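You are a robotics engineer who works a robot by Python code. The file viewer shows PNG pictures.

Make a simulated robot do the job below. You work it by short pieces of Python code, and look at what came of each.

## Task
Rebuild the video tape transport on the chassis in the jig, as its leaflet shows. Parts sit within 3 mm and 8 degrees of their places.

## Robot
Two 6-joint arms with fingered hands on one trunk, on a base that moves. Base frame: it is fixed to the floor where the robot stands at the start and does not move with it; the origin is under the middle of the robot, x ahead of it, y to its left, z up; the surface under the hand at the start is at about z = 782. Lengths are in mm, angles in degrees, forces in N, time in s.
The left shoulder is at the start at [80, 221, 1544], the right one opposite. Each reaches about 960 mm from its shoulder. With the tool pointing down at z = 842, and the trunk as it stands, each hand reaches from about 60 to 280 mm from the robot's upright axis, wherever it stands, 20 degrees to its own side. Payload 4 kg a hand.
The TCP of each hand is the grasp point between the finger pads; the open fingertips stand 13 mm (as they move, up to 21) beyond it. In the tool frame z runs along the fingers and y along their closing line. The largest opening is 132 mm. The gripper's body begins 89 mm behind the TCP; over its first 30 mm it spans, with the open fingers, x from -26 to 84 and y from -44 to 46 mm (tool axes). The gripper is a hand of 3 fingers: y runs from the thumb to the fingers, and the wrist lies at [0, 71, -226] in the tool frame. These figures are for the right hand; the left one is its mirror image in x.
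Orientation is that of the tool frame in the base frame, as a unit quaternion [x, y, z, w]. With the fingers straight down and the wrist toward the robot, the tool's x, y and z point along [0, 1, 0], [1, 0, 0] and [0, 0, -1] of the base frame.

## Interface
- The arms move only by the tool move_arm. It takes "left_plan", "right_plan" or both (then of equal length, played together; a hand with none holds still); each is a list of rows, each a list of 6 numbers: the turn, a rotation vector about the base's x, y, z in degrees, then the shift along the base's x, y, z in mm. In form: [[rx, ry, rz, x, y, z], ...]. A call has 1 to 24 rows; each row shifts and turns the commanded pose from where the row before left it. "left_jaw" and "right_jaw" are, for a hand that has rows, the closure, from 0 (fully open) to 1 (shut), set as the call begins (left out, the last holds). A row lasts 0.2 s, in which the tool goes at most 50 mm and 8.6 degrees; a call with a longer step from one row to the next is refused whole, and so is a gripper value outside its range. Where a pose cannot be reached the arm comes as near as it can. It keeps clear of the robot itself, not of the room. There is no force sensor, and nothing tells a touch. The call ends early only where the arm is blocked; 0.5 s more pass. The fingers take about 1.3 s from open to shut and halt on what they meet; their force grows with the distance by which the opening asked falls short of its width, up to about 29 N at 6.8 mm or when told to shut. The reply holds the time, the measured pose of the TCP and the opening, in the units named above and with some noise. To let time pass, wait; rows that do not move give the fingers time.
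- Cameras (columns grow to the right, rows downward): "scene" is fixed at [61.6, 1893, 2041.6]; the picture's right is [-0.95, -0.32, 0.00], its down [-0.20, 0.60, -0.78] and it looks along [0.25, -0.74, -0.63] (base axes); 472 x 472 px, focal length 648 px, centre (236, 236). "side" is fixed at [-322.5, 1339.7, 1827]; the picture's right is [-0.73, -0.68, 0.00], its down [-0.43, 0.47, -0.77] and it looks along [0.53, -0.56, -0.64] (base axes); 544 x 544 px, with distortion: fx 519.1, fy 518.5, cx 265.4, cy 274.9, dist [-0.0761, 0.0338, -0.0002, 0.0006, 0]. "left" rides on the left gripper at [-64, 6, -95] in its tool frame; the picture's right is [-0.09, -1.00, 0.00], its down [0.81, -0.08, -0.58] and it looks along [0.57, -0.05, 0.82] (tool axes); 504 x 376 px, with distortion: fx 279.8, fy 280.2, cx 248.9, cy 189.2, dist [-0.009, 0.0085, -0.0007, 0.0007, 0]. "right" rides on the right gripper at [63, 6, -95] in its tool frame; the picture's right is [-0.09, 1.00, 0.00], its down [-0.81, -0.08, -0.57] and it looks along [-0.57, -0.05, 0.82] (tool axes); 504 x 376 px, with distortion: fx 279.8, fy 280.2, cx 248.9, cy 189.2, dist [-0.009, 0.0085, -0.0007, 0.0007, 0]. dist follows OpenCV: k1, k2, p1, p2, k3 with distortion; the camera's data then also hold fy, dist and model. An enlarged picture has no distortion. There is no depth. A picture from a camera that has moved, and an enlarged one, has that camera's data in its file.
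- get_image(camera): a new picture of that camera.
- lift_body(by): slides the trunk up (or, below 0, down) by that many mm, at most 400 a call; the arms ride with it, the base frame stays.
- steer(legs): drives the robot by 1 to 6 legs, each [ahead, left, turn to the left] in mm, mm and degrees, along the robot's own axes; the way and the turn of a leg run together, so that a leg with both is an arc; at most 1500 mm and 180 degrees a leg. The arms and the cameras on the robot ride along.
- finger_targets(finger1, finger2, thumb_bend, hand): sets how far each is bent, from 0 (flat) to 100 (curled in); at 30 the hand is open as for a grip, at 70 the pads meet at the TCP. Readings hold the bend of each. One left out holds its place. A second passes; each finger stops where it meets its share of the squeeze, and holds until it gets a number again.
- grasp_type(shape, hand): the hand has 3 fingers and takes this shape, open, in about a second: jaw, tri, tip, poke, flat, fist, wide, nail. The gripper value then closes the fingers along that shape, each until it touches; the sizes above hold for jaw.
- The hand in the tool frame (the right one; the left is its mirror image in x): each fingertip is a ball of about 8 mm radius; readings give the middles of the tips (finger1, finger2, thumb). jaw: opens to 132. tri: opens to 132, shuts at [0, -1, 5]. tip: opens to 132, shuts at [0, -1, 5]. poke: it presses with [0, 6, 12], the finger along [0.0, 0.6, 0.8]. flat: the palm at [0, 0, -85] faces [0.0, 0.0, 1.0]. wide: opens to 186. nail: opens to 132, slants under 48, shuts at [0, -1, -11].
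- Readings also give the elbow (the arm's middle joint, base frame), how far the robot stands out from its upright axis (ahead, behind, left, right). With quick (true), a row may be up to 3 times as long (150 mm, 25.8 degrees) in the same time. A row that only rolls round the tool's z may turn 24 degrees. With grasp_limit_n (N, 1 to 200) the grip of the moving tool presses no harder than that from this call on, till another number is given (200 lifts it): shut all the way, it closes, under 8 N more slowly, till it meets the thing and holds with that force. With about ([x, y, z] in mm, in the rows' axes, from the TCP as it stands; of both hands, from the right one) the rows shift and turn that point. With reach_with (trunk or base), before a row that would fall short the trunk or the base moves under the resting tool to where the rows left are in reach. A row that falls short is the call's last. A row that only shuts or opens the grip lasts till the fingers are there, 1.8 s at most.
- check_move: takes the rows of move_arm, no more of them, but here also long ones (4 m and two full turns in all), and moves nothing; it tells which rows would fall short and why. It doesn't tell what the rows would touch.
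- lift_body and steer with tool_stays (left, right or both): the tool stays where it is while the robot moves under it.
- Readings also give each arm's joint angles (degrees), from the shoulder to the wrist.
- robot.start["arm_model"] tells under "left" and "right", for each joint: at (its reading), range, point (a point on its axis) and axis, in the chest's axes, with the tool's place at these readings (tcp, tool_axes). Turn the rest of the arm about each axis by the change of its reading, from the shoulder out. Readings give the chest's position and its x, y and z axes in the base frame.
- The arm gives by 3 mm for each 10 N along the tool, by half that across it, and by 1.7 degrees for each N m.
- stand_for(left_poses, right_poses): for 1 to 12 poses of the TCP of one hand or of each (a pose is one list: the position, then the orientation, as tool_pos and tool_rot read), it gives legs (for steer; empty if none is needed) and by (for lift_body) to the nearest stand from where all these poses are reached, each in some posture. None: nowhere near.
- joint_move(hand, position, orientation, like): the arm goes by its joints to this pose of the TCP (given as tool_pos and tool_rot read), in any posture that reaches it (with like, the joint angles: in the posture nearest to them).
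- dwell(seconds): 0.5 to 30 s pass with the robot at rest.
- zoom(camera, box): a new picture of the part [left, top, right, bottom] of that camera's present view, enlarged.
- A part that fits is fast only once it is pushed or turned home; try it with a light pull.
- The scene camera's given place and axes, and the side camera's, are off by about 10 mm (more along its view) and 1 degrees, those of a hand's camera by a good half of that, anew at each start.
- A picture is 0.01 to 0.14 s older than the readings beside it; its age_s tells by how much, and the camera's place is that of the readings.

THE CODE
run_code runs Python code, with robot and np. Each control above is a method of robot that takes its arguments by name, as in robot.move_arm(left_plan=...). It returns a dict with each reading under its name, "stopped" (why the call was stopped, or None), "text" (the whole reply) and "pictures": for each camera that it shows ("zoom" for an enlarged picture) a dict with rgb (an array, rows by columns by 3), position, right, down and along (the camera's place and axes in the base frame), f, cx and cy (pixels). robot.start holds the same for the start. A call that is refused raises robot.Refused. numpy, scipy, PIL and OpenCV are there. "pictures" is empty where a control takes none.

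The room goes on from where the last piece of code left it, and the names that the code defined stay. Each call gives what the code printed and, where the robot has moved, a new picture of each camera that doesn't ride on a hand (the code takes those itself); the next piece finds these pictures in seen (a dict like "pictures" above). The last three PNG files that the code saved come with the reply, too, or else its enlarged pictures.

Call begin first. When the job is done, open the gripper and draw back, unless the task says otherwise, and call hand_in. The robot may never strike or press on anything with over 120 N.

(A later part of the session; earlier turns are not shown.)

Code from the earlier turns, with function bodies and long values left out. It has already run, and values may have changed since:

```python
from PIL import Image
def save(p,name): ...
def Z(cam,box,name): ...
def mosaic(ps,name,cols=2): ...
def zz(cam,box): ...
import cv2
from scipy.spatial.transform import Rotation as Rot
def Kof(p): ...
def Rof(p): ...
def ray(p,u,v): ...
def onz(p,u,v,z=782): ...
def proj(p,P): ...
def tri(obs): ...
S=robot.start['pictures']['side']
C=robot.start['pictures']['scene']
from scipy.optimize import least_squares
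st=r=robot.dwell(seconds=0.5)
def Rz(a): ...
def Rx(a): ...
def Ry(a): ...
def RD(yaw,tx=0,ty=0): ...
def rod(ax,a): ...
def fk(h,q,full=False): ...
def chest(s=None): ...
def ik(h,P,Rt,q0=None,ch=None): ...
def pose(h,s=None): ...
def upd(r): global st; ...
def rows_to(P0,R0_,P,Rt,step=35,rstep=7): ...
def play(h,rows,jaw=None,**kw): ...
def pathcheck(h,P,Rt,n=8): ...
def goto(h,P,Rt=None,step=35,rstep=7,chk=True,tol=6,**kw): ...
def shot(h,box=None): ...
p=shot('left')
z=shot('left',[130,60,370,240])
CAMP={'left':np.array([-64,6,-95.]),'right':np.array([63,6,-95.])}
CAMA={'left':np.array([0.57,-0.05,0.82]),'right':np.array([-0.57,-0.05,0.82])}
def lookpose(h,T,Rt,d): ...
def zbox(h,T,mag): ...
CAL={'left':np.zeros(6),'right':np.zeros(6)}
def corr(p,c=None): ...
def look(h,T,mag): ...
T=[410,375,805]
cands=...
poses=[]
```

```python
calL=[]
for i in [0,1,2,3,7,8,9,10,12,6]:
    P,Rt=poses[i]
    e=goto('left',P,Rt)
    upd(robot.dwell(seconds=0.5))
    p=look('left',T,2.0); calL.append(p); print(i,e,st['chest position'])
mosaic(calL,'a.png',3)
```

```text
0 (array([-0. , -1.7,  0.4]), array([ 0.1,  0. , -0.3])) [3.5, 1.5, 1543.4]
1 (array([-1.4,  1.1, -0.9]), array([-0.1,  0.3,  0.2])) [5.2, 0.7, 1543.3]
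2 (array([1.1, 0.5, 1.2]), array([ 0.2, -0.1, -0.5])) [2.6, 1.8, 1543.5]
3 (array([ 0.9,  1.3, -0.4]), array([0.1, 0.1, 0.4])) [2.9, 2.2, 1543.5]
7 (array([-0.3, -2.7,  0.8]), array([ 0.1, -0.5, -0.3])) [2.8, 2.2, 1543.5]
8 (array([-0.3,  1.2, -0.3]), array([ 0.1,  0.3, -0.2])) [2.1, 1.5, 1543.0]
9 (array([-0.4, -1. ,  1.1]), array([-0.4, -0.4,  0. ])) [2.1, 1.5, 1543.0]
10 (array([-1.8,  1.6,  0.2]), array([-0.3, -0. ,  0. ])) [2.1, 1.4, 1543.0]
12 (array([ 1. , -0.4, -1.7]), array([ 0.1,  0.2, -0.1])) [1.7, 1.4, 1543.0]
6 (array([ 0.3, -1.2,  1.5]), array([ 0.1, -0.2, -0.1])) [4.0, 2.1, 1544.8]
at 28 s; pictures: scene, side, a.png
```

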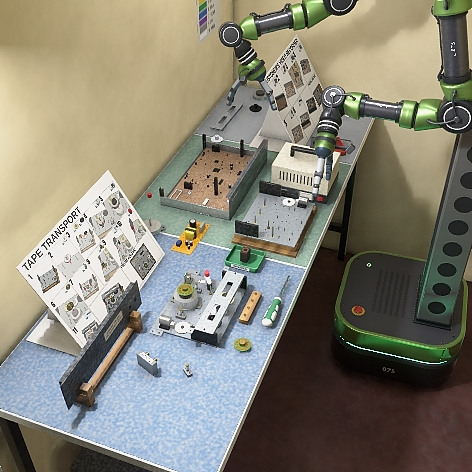

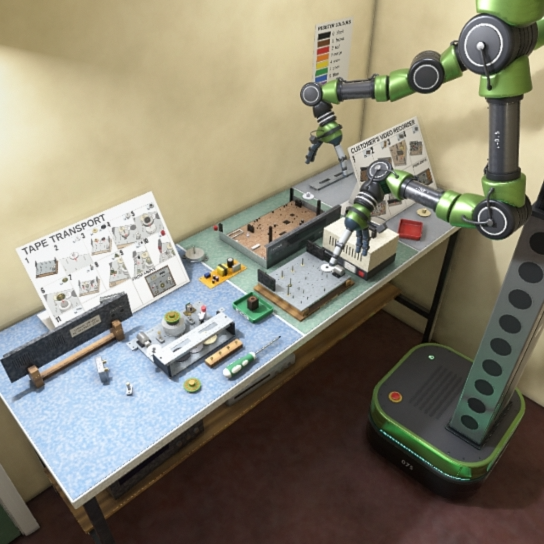

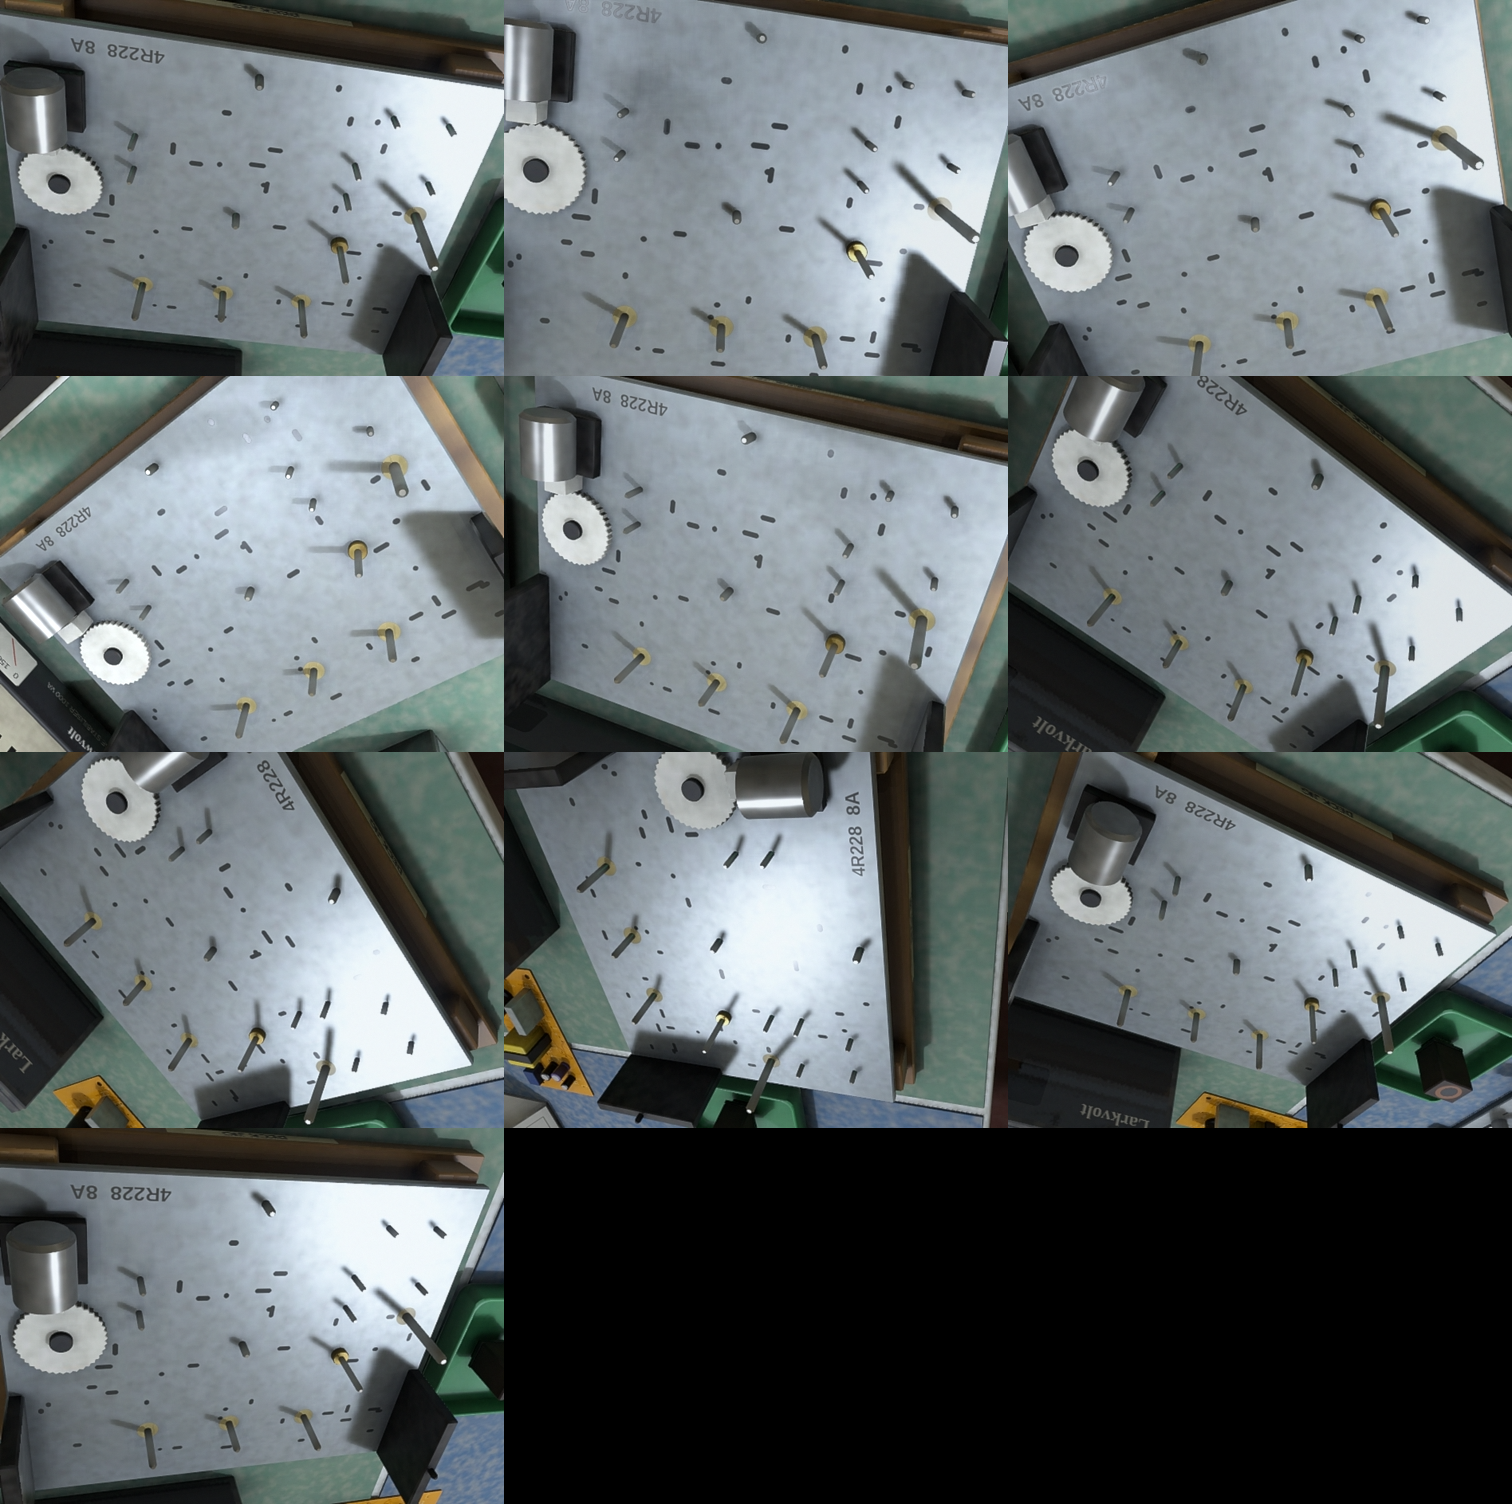

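```python
from scipy import ndimage as ndi
def blobs(p,amin=8,amax=400):
    g=cv2.cvtColor(np.asarray(p['rgb']).astype(np.uint8),cv2.COLOR_RGB2GRAY).astype(np.float32)
    g=cv2.GaussianBlur(g,(0,0),0.7)
    bg=cv2.medianBlur(g.astype(np.uint8),31).astype(np.float32)+1
    d=1-g/bg
    lab,n=ndi.label((d>0.22)&(bg>70))
    out=[]
    for i,sl in enumerate(ndi.find_objects(lab),1):
        m=lab==i; a=m.sum()
        if a<amin or a>amax: continue
        if sl[0].start<3 or sl[1].start<3 or sl[0].stop>g.shape[0]-3 or sl[1].stop>g.shape[1]-3: continue
        m2=ndi.binary_dilation(m); w=np.clip(d,0,None)*m2
        yy,xx=np.nonzero(m2); ww=w[yy,xx]
        out.append(((xx*ww).sum()/ww.sum(),(yy*ww).sum()/ww.sum(),a))
    return np.array(out)
def onzN(p,uv,z):
    uv=np.atleast_2d(np.array(uv,float))[:,:2]
    if 'dist' in p: xy=cv2.undistortPoints(uv[:,None,:].copy(),Kof(p),np.array(p['dist'],float))[:,0]
    else: xy=np.c_[(uv[:,0]-p['cx'])/p['f'],(uv[:,1]-p['cy'])/p.get('fy',p['f'])]
    d=np.c_[xy,np.ones(len(xy))]@Rof(p).T; o=np.array(p['position'])
    return o+d*((z-o[2])/d[:,2])[:,None]
from scipy.spatial import cKDTree
def match(A,B,rad=25,tol=1.5):
    # A -> B, 2D, translation search then homography refine
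    tr=cKDTree(B);best=(0,None)
    for a in A:
        for j in tr.query_ball_point(a,rad):
            t=B[j]-a; d,_=tr.query(A+t); s=np.sum(np.exp(-(d/tol)**2))
            if s>best[0]: best=(s,t)
    X=A+best[1]
    for th in (2.2,1.5,1.0,0.7):
        d,j=tr.query(X); k=d<th
        M=np.linalg.lstsq(np.c_[A[k],np.ones(k.sum())],B[j[k]],rcond=None)[0]; X=np.c_[A,np.ones(len(A))]@M
    d,j=tr.query(X); k=d<0.8
    return np.nonzero(k)[0],j[k],best[1]
Bs=[blobs(p) for p in calL]
ref=onzN(calL[1],Bs[1],803)[:,:2]
obs=[]
for i,p in enumerate(calL):
    A=onzN(p,Bs[i],803)[:,:2]; ia,ib,t=match(A,ref); print(i,len(A),len(ia),t)
    obs+=[(i,j,*Bs[i][a][:2]) for a,j in zip(ia,ib)]
obs=np.array(obs); cnt=np.bincount(obs[:,1].astype(int),minlength=len(ref)); good=np.nonzero(cnt>=5)[0]; print(len(good))
obs=obs[np.isin(obs[:,1],good)]; idx={g:k for k,g in enumerate(good)}; oi=obs[:,0].astype(int); oj=np.array([idx[int(g)] for g in obs[:,1]])
def projN(p,P):
    q=(np.atleast_2d(P)-p['position'])@Rof(p)
    return np.c_[p['cx']+p['f']*q[:,0]/q[:,2],p['cy']+p.get('fy',p['f'])*q[:,1]/q[:,2]]
def pert(p,d):
    q=dict(p); Rd=Rot.from_rotvec(d[:3],degrees=True).as_matrix()
    piv=p.get('P',p['position'])
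    q['position']=piv+Rd@(p['position']-piv)+d[3:6]; q['right'],q['down'],q['along']=(Rd@Rof(p)).T; return q
n=len(calL);m=len(good)
def f(x):
    c=x[:6];z=x[6];X=np.c_[x[7:7+2*m].reshape(m,2),np.full(m,z)];D=x[7+2*m:].reshape(n,6);res=[]
    for i,p in enumerate(calL):
        k=oi==i; res.append(((projN(pert(corr(p,c),D[i]),X[oj[k]])-obs[k,2:])/0.4).ravel())
    return np.r_[np.concatenate(res),(D[:,:3]/0.15).ravel(),(D[:,3:]/0.4).ravel(),c[:3]/1.0,c[3:]/8]
x0=np.r_[np.zeros(6),803,ref[good].ravel(),np.zeros(6*n)]
o=least_squares(f,x0,loss='soft_l1',f_scale=2)
x=o.x; np.set_printoptions(precision=2)
print('cal',x[:6],'z',x[6]); print(x[7+2*m:].reshape(n,6)); print('px rms',np.sqrt(np.mean(o.fun[:2*len(obs)]**2))*0.4)
cov=np.linalg.inv(o.jac.T@o.jac); print(np.sqrt(np.diag(cov))[:9])
```

```text
0 71 33 [-6.5 -1.1]
1 49 49 [0. 0.]
2 62 41 [-1.9  0.2]
3 72 29 [2.6 3.2]
4 75 36 [-5.6  5.4]
5 62 32 [-9.9 -1.2]
6 65 28 [-12.7  -2.4]
7 71 27 [-11.2 -10.6]
8 73 29 [-10.3  -3.7]
9 66 29 [-5.5 -4.7]
34
cal [-0.14  0.24  0.22  2.67  2.37  4.73] z 816.8920570789383
[[-0.05  0.02 -0.09  0.07 -0.36  0.06]
 [ 0.12 -0.11 -0.05  0.06  0.4   0.57]
 [ 0.04  0.12  0.06 -0.95 -0.03 -0.23]
 [ 0.04 -0.03  0.04  0.49 -0.06 -0.16]
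 [ 0.01  0.18 -0.01 -0.29  0.18 -0.3 ]
 [-0.05  0.   -0.    0.21 -0.53  0.01]
 [ 0.11  0.03  0.03 -0.59  0.35  0.14]
 [ 0.02 -0.09 -0.06  0.33 -0.   -0.  ]
 [-0.02 -0.07  0.05 -0.2   0.1   0.39]
 [-0.02 -0.04 -0.09  0.63 -0.09 -0.41]]
px rms 0.05287122244940545
[0.08 0.12 0.18 0.62 0.54 3.01 0.81 0.71 0.56]
at 28 s; pictures: none, as the robot has not moved
```

```python
CAL['left']=x[:6].copy(); T=[412,375,817]
for P,Rt in [([330,330,1020],RD(-90)),([330,470,1020],RD(-90)),([430,470,1000],RD(-90,0,-12)),([420,330,960],RD(-90,0,-15)),([350,380,900],RD(-90,0,-10)),([270,400,900],RD(-90,0,15)),([300,480,920],RD(-120,-10,10)),([350,500,960],RD(-100,-25,-5))]:
    try:
        e=goto('left',P,Rt)
    except Exception as ex: print(ex); continue
    upd(robot.dwell(seconds=0.5))
    p=look('left',T,1.8); calL.append(p); print(e,st['chest position'])
mosaic(calL[10:],'a.png',3)
def calibrate(pics,c0,z0,ref,fixmap=False):
    Bs=[blobs(p) for p in pics]; obs=[]
    for i,p in enumerate(pics):
        A=onzN(corr(p,c0),Bs[i],z0)[:,:2]; ia,ib,t=match(A,ref,rad=15); print(i,len(ia),t,end='; ')
        if len(ia)>=10: obs+=[(i,j,*Bs[i][a][:2]) for a,j in zip(ia,ib)]
    obs=np.array(obs); cnt=np.bincount(obs[:,1].astype(int),minlength=len(ref)); good=np.nonzero(cnt>=5)[0]
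    obs=obs[np.isin(obs[:,1],good)]; idx={g:k for k,g in enumerate(good)}; oi=obs[:,0].astype(int); oj=np.array([idx[int(g)] for g in obs[:,1]])
    n=len(pics);m=len(good)
    def f(x):
        c=x[:6];z=x[6];X=np.c_[x[7:7+2*m].reshape(m,2),np.full(m,z)];D=x[7+2*m:].reshape(n,6);res=[]
        for i,p in enumerate(pics):
            k=oi==i
            if k.any(): res.append(((projN(pert(corr(p,c),D[i]),X[oj[k]])-obs[k,2:])/0.1).ravel())
        return np.r_[np.concatenate(res),(D[:,:3]/0.12).ravel(),(D[:,3:]/0.45).ravel(),c[:3]/1.0,c[3:]/8]
    o=least_squares(f,np.r_[c0,z0,ref[good].ravel(),np.zeros(6*n)],loss='soft_l1',f_scale=2.5,x_scale='jac')
    x=o.x; print('\ncal',x[:6],'z',x[6],'m',m); print(x[7+2*m:].reshape(n,6)); print('px rms',np.sqrt(np.mean(o.fun[:2*len(obs)]**2))*0.1)
    print(np.sqrt(np.diag(np.linalg.inv(o.jac.T@o.jac)))[:9])
    return x[:6],x[6],x[7:7+2*m].reshape(m,2),x[7+2*m:].reshape(n,6)
allref=onzN(corr(calL[4]),blobs(calL[4]),816.9)[:,:2]
cL,ZC,MAP,DL=calibrate(calL,CAL['left'],816.9,allref)
```

```text
(array([-2.6, -0.2, -0.1]), array([0.  , 0.  , 0.11])) [4.3, 2.1, 1544.8]
(array([3.8, 1.1, 1. ]), array([0.11, 0.  , 0.  ])) [3.6, 2.4, 1544.5]
(array([-1.3,  0.1, -0.7]), array([-0.13, -0.17, -0.1 ])) [4.2, 2.1, 1543.4]
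(array([ 0.3,  1.2, -0.9]), array([ 0.11,  0.07, -0.01])) [5.0, 0.9, 1543.8]
(array([ 0.3, -1.1, -0.1]), array([-0.02, -0.1 , -0.23])) [3.3, 1.7, 1543.4]
off by [-28.5   6.6   0.5] [ 0.1  -9.04  0.13] time_s: 38.9
left_tool_pos: [298.5, 393.4, 899.5]
left_tool_rot: [0.999, -0.001, 0.052, 0.001]
left_gripper_width: 132.1
left_shape: jaw
left_bend: [30.0, 30.0, 30.0]
left_fingertips: [[-11.8, 74.1, 5.7], [12.1, 73.1, 5.4], [0.7, -75.0, 4.9]]
left_joint angles: [27.6, -24.5, 0.0, 110.6, -35.8, -65.2, -106.1]
left_elbow: [-27.5, 165.9, 1187.8]
left hand out of reach, approached as far as the arm can: row 3 (row 3: the arm would meet the robot's body; short by 10.0 mm and 3.0 degrees)
right_tool_p
(array([-2.7, -1.7, -2. ]), array([-0.19, -0.12, -0.06])) [3.8, 2.7, 1542.4]
(array([0.9, 2.1, 0.1]), array([ 0.03,  0.02, -0.06])) [3.8, 1.9, 1543.0]
0 43 [ 1.07 -1.19]; 1 36 [1.64 0.38]; 2 43 [-0.27 -0.25]; 3 47 [ 1.73 -0.27]; 4 75 [0. 0.]; 5 38 [ 1.3  -1.18]; 6 33 [0.47 0.2 ]; 7 34 [ 1.81 -0.4 ]; 8 39 [ 1.33 -0.15]; 9 36 [ 1.5  -0.88]; 10 37 [ 0.77 -1.86]; 11 54 [ 0.61 -0.9 ]; 12 34 [ 0.48 -1.19]; 13 37 [0.6  0.19]; 14 40 [ 0.94 -0.35]; 15 33 [-0.24 -0.29]; 16 39 [ 0.69 -1.06]; 
cal [-0.1   0.18  0.28  2.72  2.45  3.49] z 816.8369212036349 m 52
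[[-0.03  0.04 -0.07  0.3  -0.37  0.04]
 [ 0.07 -0.13 -0.06  0.22  0.56  0.21]
 [-0.01  0.12  0.05 -0.67 -0.   -0.52]
 [-0.04  0.06  0.03  1.11 -0.06 -0.48]
 [-0.02  0.18 -0.01 -0.05  0.26 -0.71]
 [-0.02  0.06  0.03  0.4  -0.58 -0.05]
 [ 0.08  0.08  0.04 -0.58  0.5   0.11]
 [ 0.05  0.01 -0.01  0.51 -0.08 -0.08]
 [-0.06 -0.05  0.05 -0.28  0.29  0.64]
 [-0.01 -0.08 -0.08  0.82 -0.05 -0.65]
 [ 0.02  0.02 -0.04  0.1  -1.41  0.15]
 [ 0.06 -0.06 -0.01 -0.12 -0.09  0.37]
 [ 0.01 -0.01  0.06 -0.09 -0.08  0.51]
 [-0.06 -0.08 -0.08 -0.33  0.66 -0.1 ]
 [ 0.11 -0.03  0.02 -0.52  0.14  0.39]
 [-0.05  0.11 -0.03 -0.91  0.56  0.3 ]
 [ 0.03  0.01 -0.04  0.23 -0.69 -0.23]]
px rms 0.1788011817181072
[0.03 0.05 0.08 0.37 0.37 0.88 0.59 0.33 0.36]
at 43 s; pictures: scene, side, a.png
```

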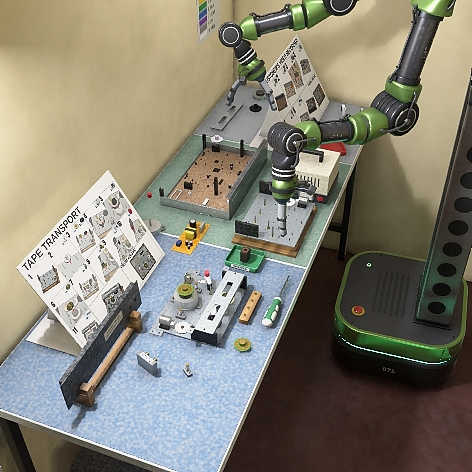

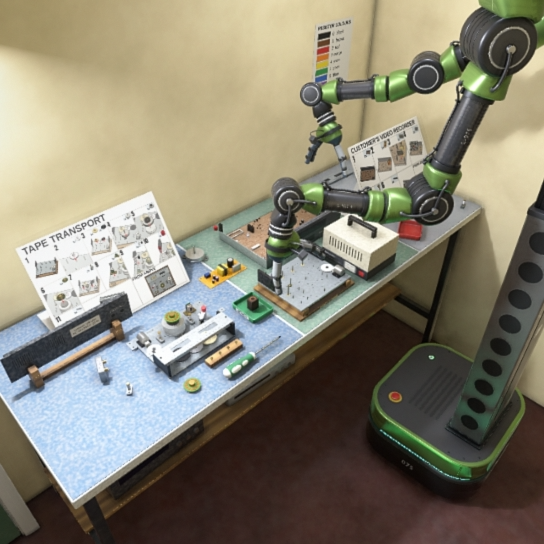

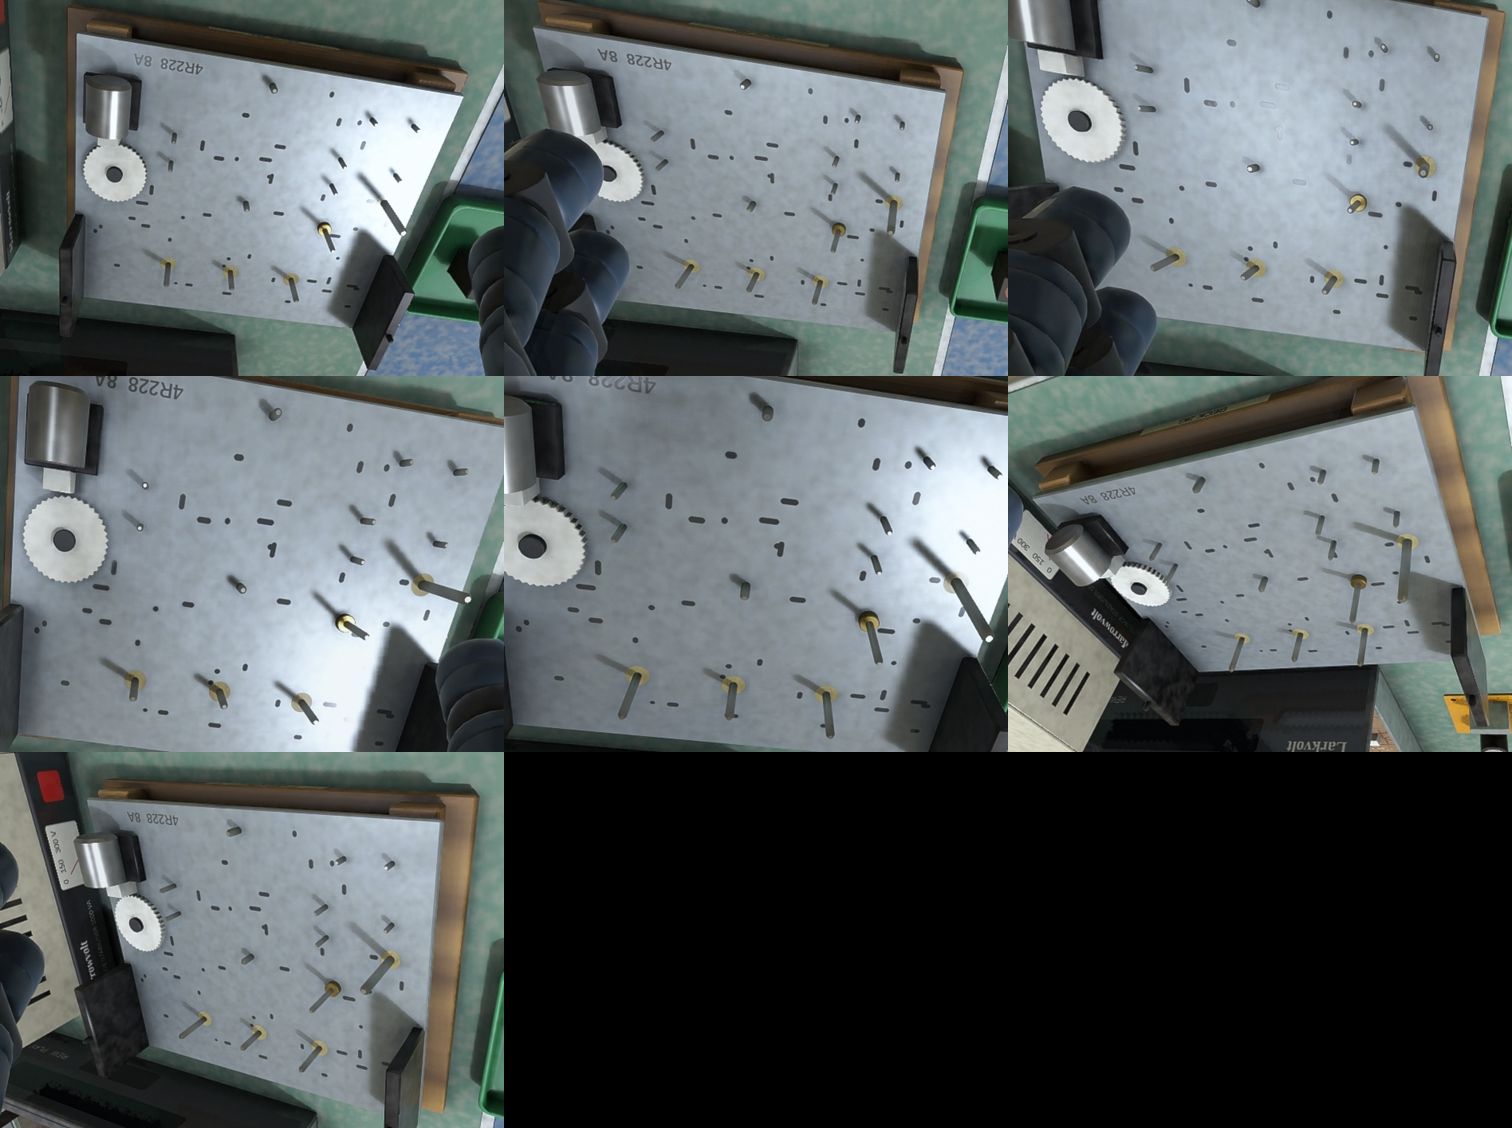

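```python
CAL['left']=cL.copy()
RL=[pert(corr(p),DL[i]) for i,p in enumerate(calL)]
def rect(p,c,z,half,res,hy=None):
    # top view: up = +x, left = +y
    hy=hy or half
    xs=c[0]+half-np.arange(int(2*half/res))*res; ys=c[1]+hy-np.arange(int(2*hy/res))*res
    X,Y=np.meshgrid(xs,ys,indexing='ij'); P=np.c_[X.ravel(),Y.ravel(),np.full(X.size,z)]
    uv=(proj(p,P) if 'dist' in p else projN(p,P)).astype(np.float32).reshape(*X.shape,2)
    return cv2.remap(np.asarray(p['rgb']).astype(np.uint8),uv[...,0],uv[...,1],cv2.INTER_CUBIC)
def grid(im,c,half,res,step,hy=None,col=(255,0,0)):
    hy=hy or half; im=np.ascontiguousarray(im)
    for x in np.arange(np.ceil((c[0]-half)/step)*step,c[0]+half,step):
        v=int(round((c[0]+half-x)/res)); cv2.line(im,(0,v),(8,v),col,1); cv2.putText(im,f'{x:.0f}',(9,v+4),0,0.4,col,1)
        for y in np.arange(np.ceil((c[1]-hy)/step)*step,c[1]+hy,step):
            u=int(round((c[1]+hy-y)/res)); cv2.drawMarker(im,(u,v),col,cv2.MARKER_CROSS,5,1)
    for y in np.arange(np.ceil((c[1]-hy)/step)*step,c[1]+hy,step):
        u=int(round((c[1]+hy-y)/res)); cv2.putText(im,f'{y:.0f}',(u-12,12),0,0.4,col,1)
    return im
c=[410,372]
ims=np.array([rect(p,c,ZC,110,0.25,130) for p in RL]).astype(np.float32); ims[ims.sum(-1)==0]=np.nan
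med=np.nan_to_num(np.nanmedian(ims,0)).astype(np.uint8)
Image.fromarray(grid(med,c,110,0.25,20,130)).save('a.png')
for m_ in MAP:
    cv2.circle(med,(int((c[1]+130-m_[1])/0.25),int((c[0]+110-m_[0])/0.25)),8,(0,255,0),1)
Image.fromarray(med).save('b.png')
```

```text
code14:22: RuntimeWarning: All-NaN slice encountered
  med=np.nan_to_num(np.nanmedian(ims,0)).astype(np.uint8)
at 43 s; pictures: a.png, b.png
```

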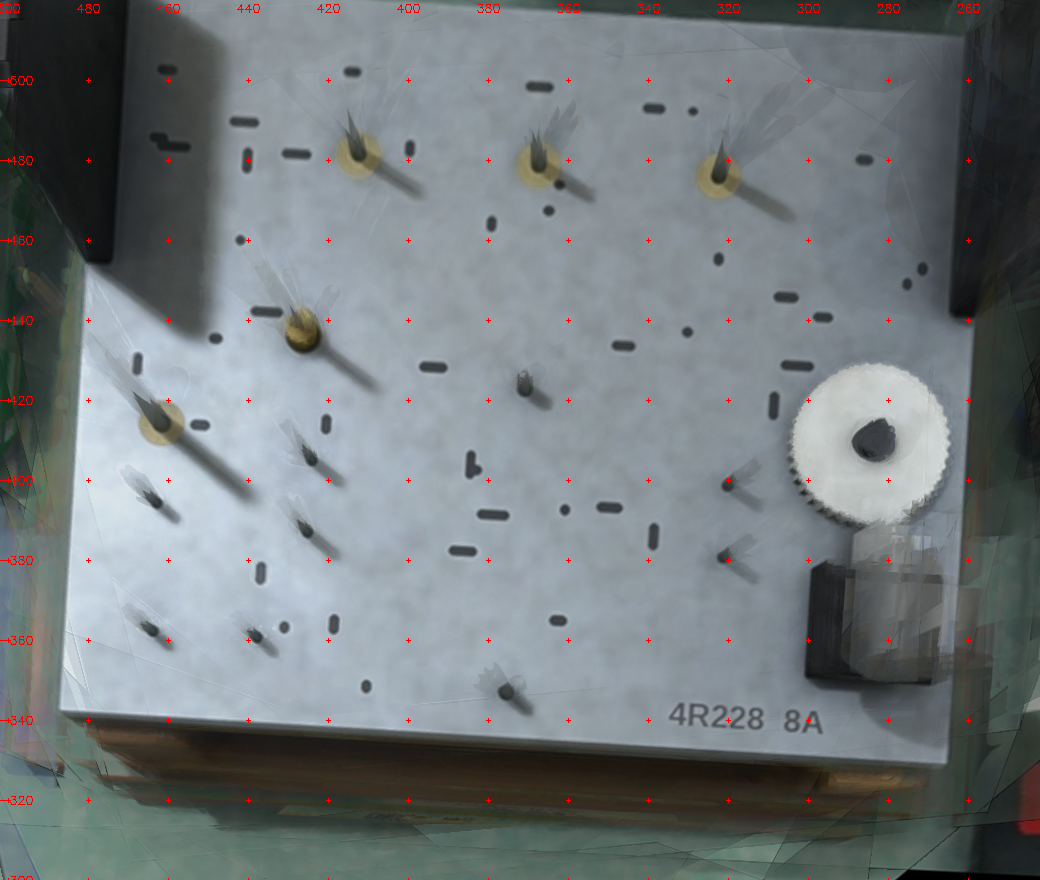

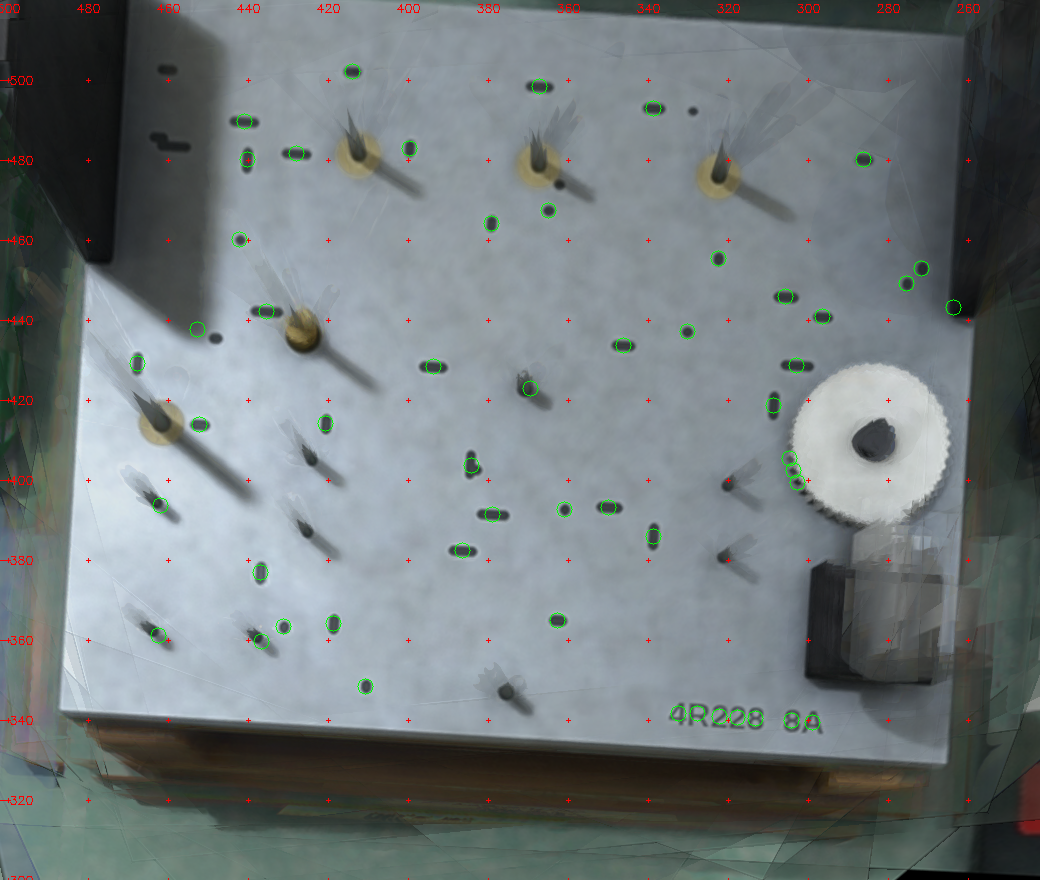

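```python
PEG=dict(beige=[481.5,412.5,2,30],idler=[478.75,367.3,2,20],black=[476,322.3,2,30],capstan=[436.7,426.3,1.7,35],pinch=[414.2,461.7,2,45],pinch2=[394.3,462.8,1.5,10],headL=[362.5,464,1.5,10],headR=[361,438,1.5,10],gLf=[405,424,1.5,14],gLn=[387.2,425.2,1.5,14],gRf=[398.7,320,1.5,14],gRn=[380.7,321,1.5,14],drumf=[422.7,370.5,2,10],drumn=[347,375.5,2,10])
pp=np.array([v[:2] for v in PEG.values()])
keep=np.array([np.min(np.linalg.norm(pp-m_,axis=1))>5 and not(m_[0]<346 and m_[1]<340) and not (abs(m_[0]-402)<6 and abs(m_[1]-304)<4) and not (abs(m_[0]-437.7)<2 and abs(m_[1]-452.7)<2) and m_[1]>266 for m_ in MAP])
MAP=np.r_[MAP[keep],[[492.2,328.8],[435.5,448.1],[502.6,460.1]]]
cL,ZC,MAP,DL=calibrate(calL,CAL['left'],ZC,MAP)
CAL['left']=cL.copy(); RL=[pert(corr(p),DL[i]) for i,p in enumerate(calL)]
def circ(c,r,n=40,R_=np.eye(3)):
    t=np.linspace(0,2*np.pi,n); return np.array(c)+np.c_[r*np.cos(t),r*np.sin(t),0*t]@R_.T
def PJ(p,P): return np.atleast_2d(proj(p,P)) if 'dist' in p else projN(p,P)
def crop(p,c,mm,size,curves=(),pts=()):
    # upscaled crop about 3D point c, mm wide, with overlays
    u,v=PJ(p,c)[0]; d=np.dot(np.array(c)-p['position'],p['along']); w=mm*p['f']/d; s=size/w
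    M=np.array([[s,0,size/2-s*u],[0,s,size/2-s*v]])
    im=cv2.warpAffine(np.asarray(p['rgb']).astype(np.uint8),M,(size,size),flags=cv2.INTER_CUBIC)
    for cv in curves:
        uv=PJ(p,cv)*s+M[:,2]; cv2.polylines(im,[(uv*16).astype(np.int32)],False,(255,0,0),1,cv2.LINE_AA,4)
    for P in pts:
        uv=PJ(p,P)[0]*s+M[:,2]; cv2.drawMarker(im,(int(round(uv[0])),int(round(uv[1]))),(0,255,0),cv2.MARKER_CROSS,9,1)
    return im
def side(p,c,z0,z1,half,res=0.1):
    # rectify onto the vertical plane through c facing the camera
    d=np.array(c[:2])-p['position'][:2]; d/=np.linalg.norm(d); e=np.array([d[1],-d[0],0])
    zs=z1-np.arange(int((z1-z0)/res))*res; ss=-half+np.arange(int(2*half/res)+1)*res
    Zg,Sg=np.meshgrid(zs,ss,indexing='ij'); P=np.array([c[0],c[1],0])+Sg.reshape(-1,1)*e+Zg.reshape(-1,1)*np.array([0,0,1.])
    uv=PJ(p,P).astype(np.float32).reshape(*Zg.shape,2)
    return cv2.remap(np.asarray(p['rgb']).astype(np.uint8),uv[...,0],uv[...,1],cv2.INTER_CUBIC),e
rows=[]
for i in (0,6,15):
    row=[]
    for k,v in PEG.items():
        im,_=side(RL[i],v,ZC-5,ZC+55,5,0.125); im=im.copy()
        im[:,40][::4]=(255,0,0)
        for zz_ in range(0,55,10): im[int((55-zz_)/0.125),:12]=(255,0,0)
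        cv2.putText(im,k,(2,12),0,0.45,(255,0,0),1); row.append(im)
    rows.append(np.concatenate(row,1))
Image.fromarray(np.concatenate(rows,0)).save('a.png')
```

```text
0 34 [ 0.14 -0.61]; 1 34 [0.69 0.71]; 2 35 [-1.19  0.22]; 3 33 [0.75 0.09]; 4 37 [-1.02  0.44]; 5 33 [ 0.13 -0.57]; 6 29 [-0.83  0.78]; 7 27 [0.47 0.01]; 8 30 [0.59 0.5 ]; 9 30 [ 0.6  -0.41]; 10 32 [ 0.1  -1.36]; 11 35 [ 0.32 -0.03]; 12 28 [ 0.08 -0.17]; 13 32 [-0.05  0.51]; 14 34 [-0.18  0.35]; 15 31 [-1.    0.27]; 16 35 [-0.01 -0.47]; 
cal [-0.09  0.2   0.24  2.64  2.43  3.47] z 816.9059845079421 m 37
[[-0.04  0.05 -0.07  0.31 -0.35  0.08]
 [ 0.09 -0.06 -0.05  0.34  0.52  0.36]
 [-0.02  0.06  0.06 -0.83  0.   -0.68]
 [-0.06  0.01  0.03  0.93 -0.09 -0.58]
 [-0.05  0.17 -0.01 -0.07  0.27 -0.76]
 [-0.02  0.07  0.04  0.42 -0.58  0.  ]
 [ 0.1   0.06  0.05 -0.64  0.48  0.12]
 [ 0.08 -0.01  0.01  0.48 -0.13 -0.15]
 [-0.03 -0.04  0.06 -0.21  0.21  0.63]
 [-0.01 -0.07 -0.08  0.84 -0.04 -0.6 ]
 [-0.03 -0.02 -0.06 -0.02 -1.13  0.08]
 [ 0.05  0.02 -0.03  0.12 -0.03  0.48]
 [ 0.02  0.    0.06 -0.17 -0.11  0.54]
 [-0.01 -0.09 -0.07 -0.33  0.6  -0.18]
 [ 0.09 -0.01  0.02 -0.5   0.19  0.41]
 [-0.05  0.1  -0.03 -0.95  0.5   0.31]
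 [-0.01  0.04 -0.04  0.23 -0.6  -0.2 ]]
px rms 0.048078243405914455
[0.03 0.05 0.08 0.37 0.37 0.88 0.58 0.33 0.32]
at 43 s; pictures: a.png
```

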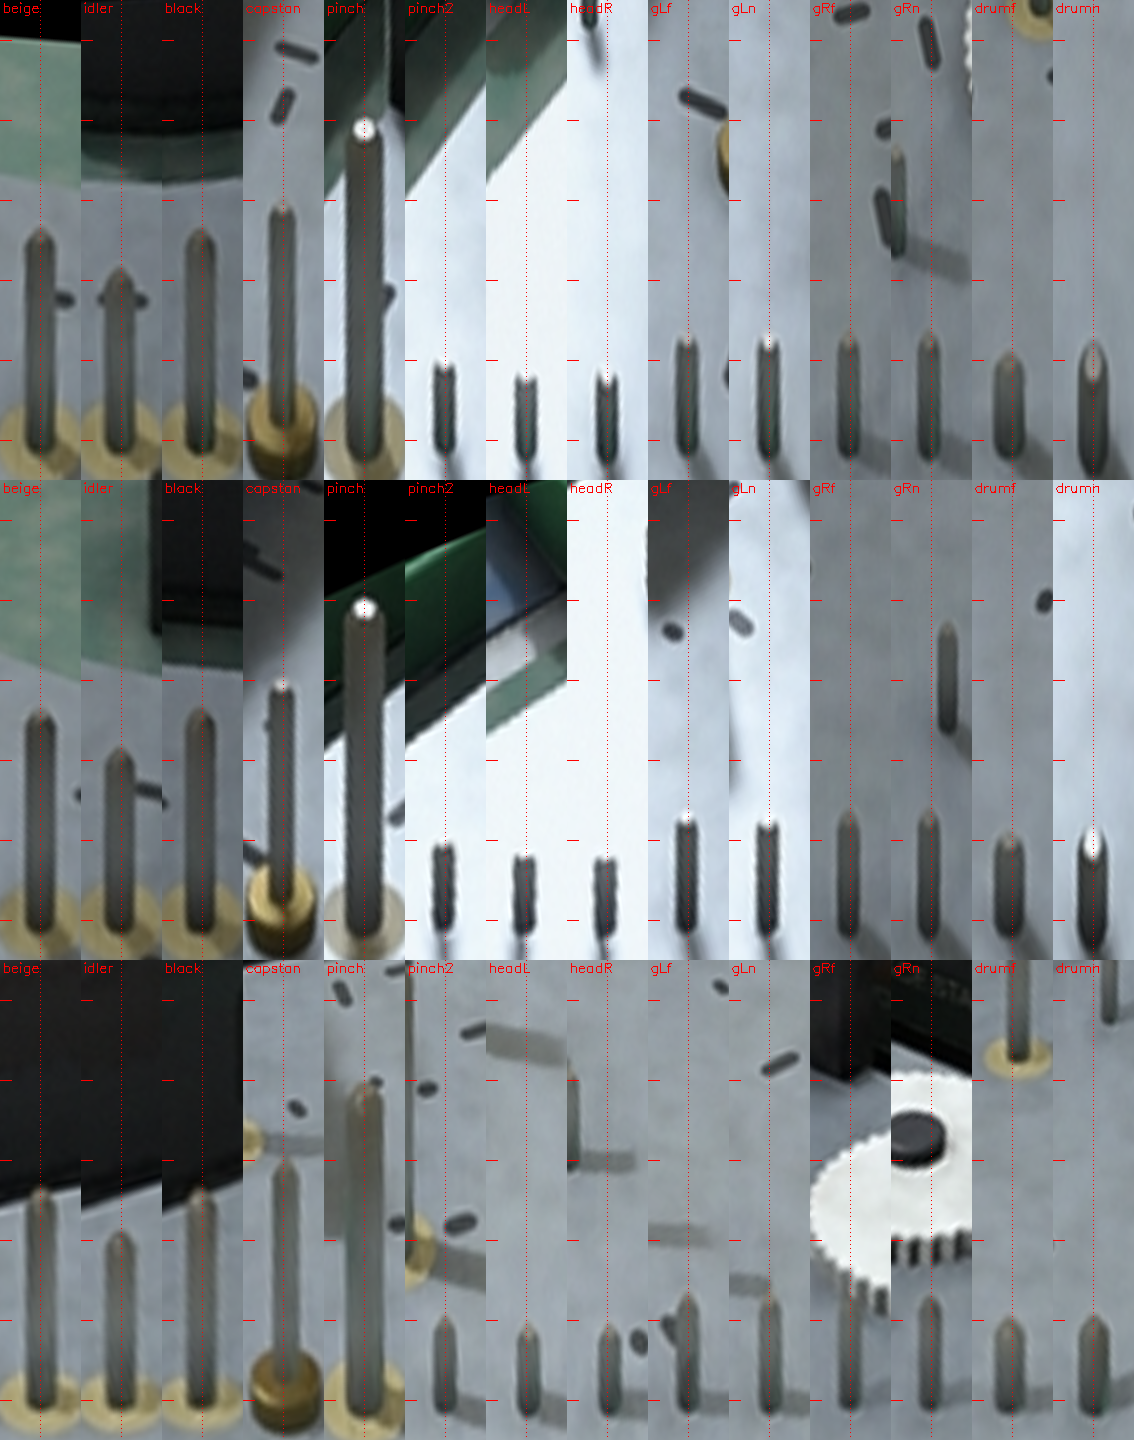

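```python
for k,hh in dict(beige=26,black=26,idler=21,capstan=29,pinch=39,pinch2=10,headL=9,headR=9,gLf=12.5,gLn=12.5,gRf=12.5,gRn=12.5,drumf=10,drumn=10).items(): PEG[k][3]=hh
CMD={}
def goto(h,P,Rt=None,step=35,rstep=7,chk=True,maxerr=7,**kw):
    P0,Ra=pose(h)
    if Rt is None: Rt=Ra
    rows=rows_to(P0,Ra,P,Rt,step,rstep)
    if chk:
        tot=np.sum(rows,0); n=min(len(rows),12)
        c=robot.check_move(**{h+'_plan':[list(map(float,tot/n))]*n})
        global lastchk; lastchk=c
        if 'short' in c['text'] and 'no row' not in c['text'].lower(): raise Exception('check: '+c['text'])
    r=play(h,rows,**kw)
    P1,R1=pose(h); e=np.array(P)-P1; er=Rot.from_matrix(Rt@R1.T).as_rotvec(degrees=True)
    if r.get('stopped') or np.linalg.norm(e)>maxerr: raise Exception(f'off by {e} {er} '+r['text'][:700])
    return e,er
print(robot.check_move(left_plan=[[0,0,0,0,0,50]]))
print(robot.check_move(left_plan=[[0,0,0,900,0,50]]))
```

```text
{'stopped': None, 'text': 'every row is in reach\nleft fingertips at the last pose, as now bent (base frame): [[324.0, 433.0, 1037.0], [348.0, 428.0, 1036.0], [360.0, 564.0, 975.0]]', 'every row is in reach': '', 'left fingertips at the last pose, as now bent (base frame)': [[324.0, 433.0, 1037.0], [348.0, 428.0, 1036.0], [360.0, 564.0, 975.0]], 'pictures': {}}
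{'stopped': None, 'text': 'left hand would fall short: row 1 (row 1: the arm is stretched; short by 630.0 mm and 0.0 degrees; no clear posture reaches the last pose from here; it does with the base 600.0 mm ahead and 0.0 to the left and the trunk moved by -300.0; with reach_with the robot looks for a place from which the rows are in reach)\nleft fingertips at the last pose, as now bent (base frame): [[1224.0, 433.0, 1037.0], [1248.0, 428.0, 1036.0], [1260.0, 564.0, 975.0]]', 'left hand would fall short': 'row 1 (row 1: the arm is stretched; short by 630.0 mm and 0.0 degrees; no clear posture reaches the last pose from here; it does with the base 600.0 mm ahead and 0.0 to the left and the trunk moved by -300.0; with reach_with the robot looks for a place from which the rows are in reach)', 'left fingertips at the last pose, as now bent (base frame)': [[1224.0, 433.0, 1037.0], [1248.0, 428.0, 1036.0], [1260.0, 564.0, 975.0]], 'pictures': {}}
at 43 s; pictures: scene, side
```

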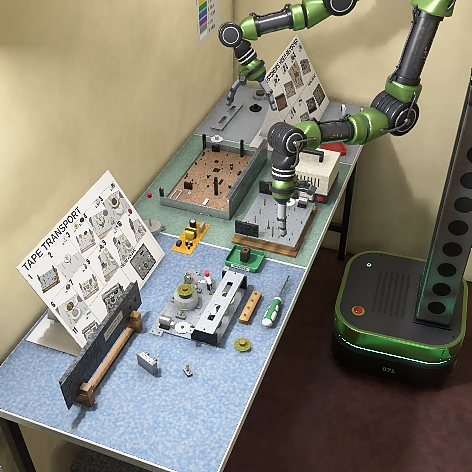

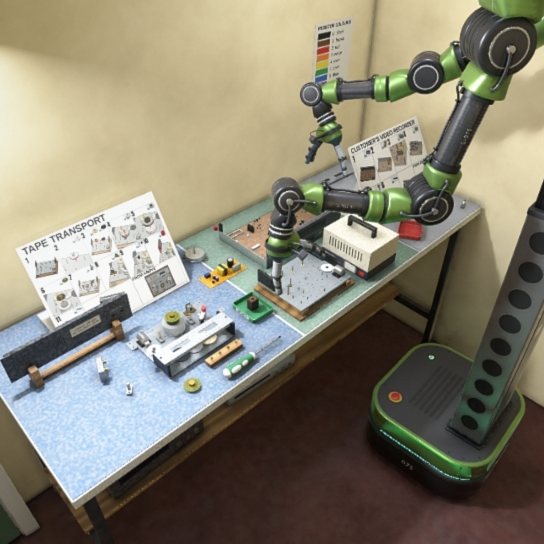

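```python
def goto(h,P,Rt=None,step=35,rstep=7,chk=True,maxerr=7,**kw):
    P0,Ra=pose(h)
    if Rt is None: Rt=Ra
    rows=rows_to(P0,Ra,P,Rt,step,rstep)
    if chk:
        tot=np.sum(rows,0); n=min(len(rows),12)
        c=robot.check_move(**{h+'_plan':[list(map(float,tot/n))]*n})
        if 'every row is in reach' not in c['text']: raise Exception('check: '+c['text'])
    r=play(h,rows,**kw)
    P1,R1=pose(h); e=np.array(P)-P1; er=Rot.from_matrix(Rt@R1.T).as_rotvec(degrees=True)
    if r.get('stopped') or np.linalg.norm(e)>maxerr: raise Exception(f'off by {e} {er} '+r['text'][:700])
    return e,er
print(goto('left',[520,700,1060],RD(-75,0,15)))
p=shot('left'); save(p,'a.png')
```

```text
(array([ 0.7, -0.2,  1.6]), array([-0.24, -0.19,  0.24]))
at 45 s; pictures: scene, side, a.png
```

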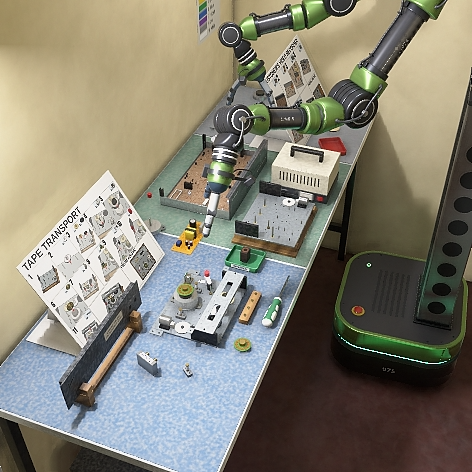

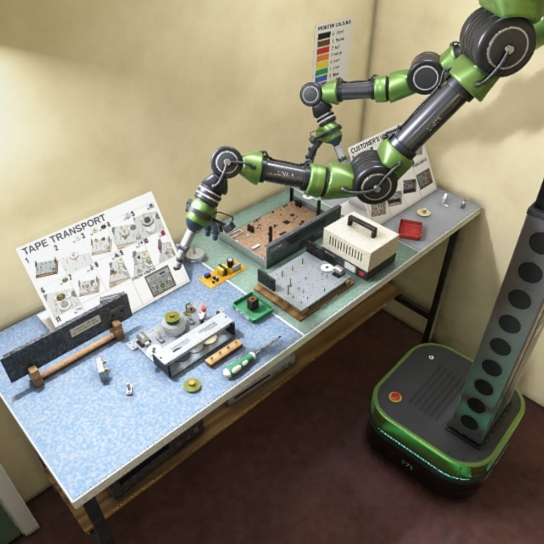

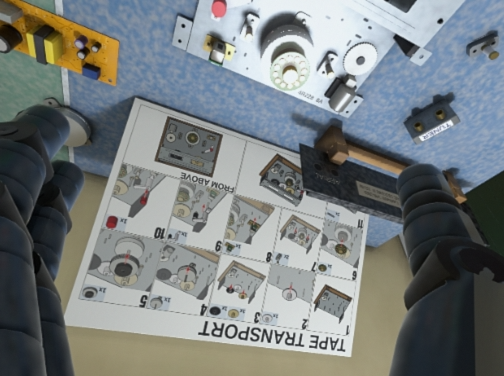

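```python
def zc(h,u,v,mag): 
    w=504/mag;hh=376/mag
    u=np.clip(u,w/2,504-w/2); v=np.clip(v,hh/2,376-hh/2)
    return shot(h,[u-w/2,v-hh/2,u+w/2,v+hh/2])
def up(p,s=1.0):
    im=np.asarray(p['rgb'])[::-1,::-1].astype(np.uint8)
    return cv2.resize(im,None,fx=s,fy=s,interpolation=cv2.INTER_CUBIC)
mosaic([up(zc('left',u,v,m),1.4) for u,v,m in [(190,145,6),(285,178,6),(140,200,5),(195,212,5)]],'a.png')
mosaic([up(zc('left',u,v,m),1.4) for u,v,m in [(250,222,6),(300,235,6),(340,245,6),(245,285,6)]],'b.png')
mosaic([up(zc('left',u,v,m),1.4) for u,v,m in [(185,280,5),(120,268,4.5),(250,45,4),(330,60,4)]],'c.png')
```

```text
at 45 s; pictures: a.png, b.png, c.png
```

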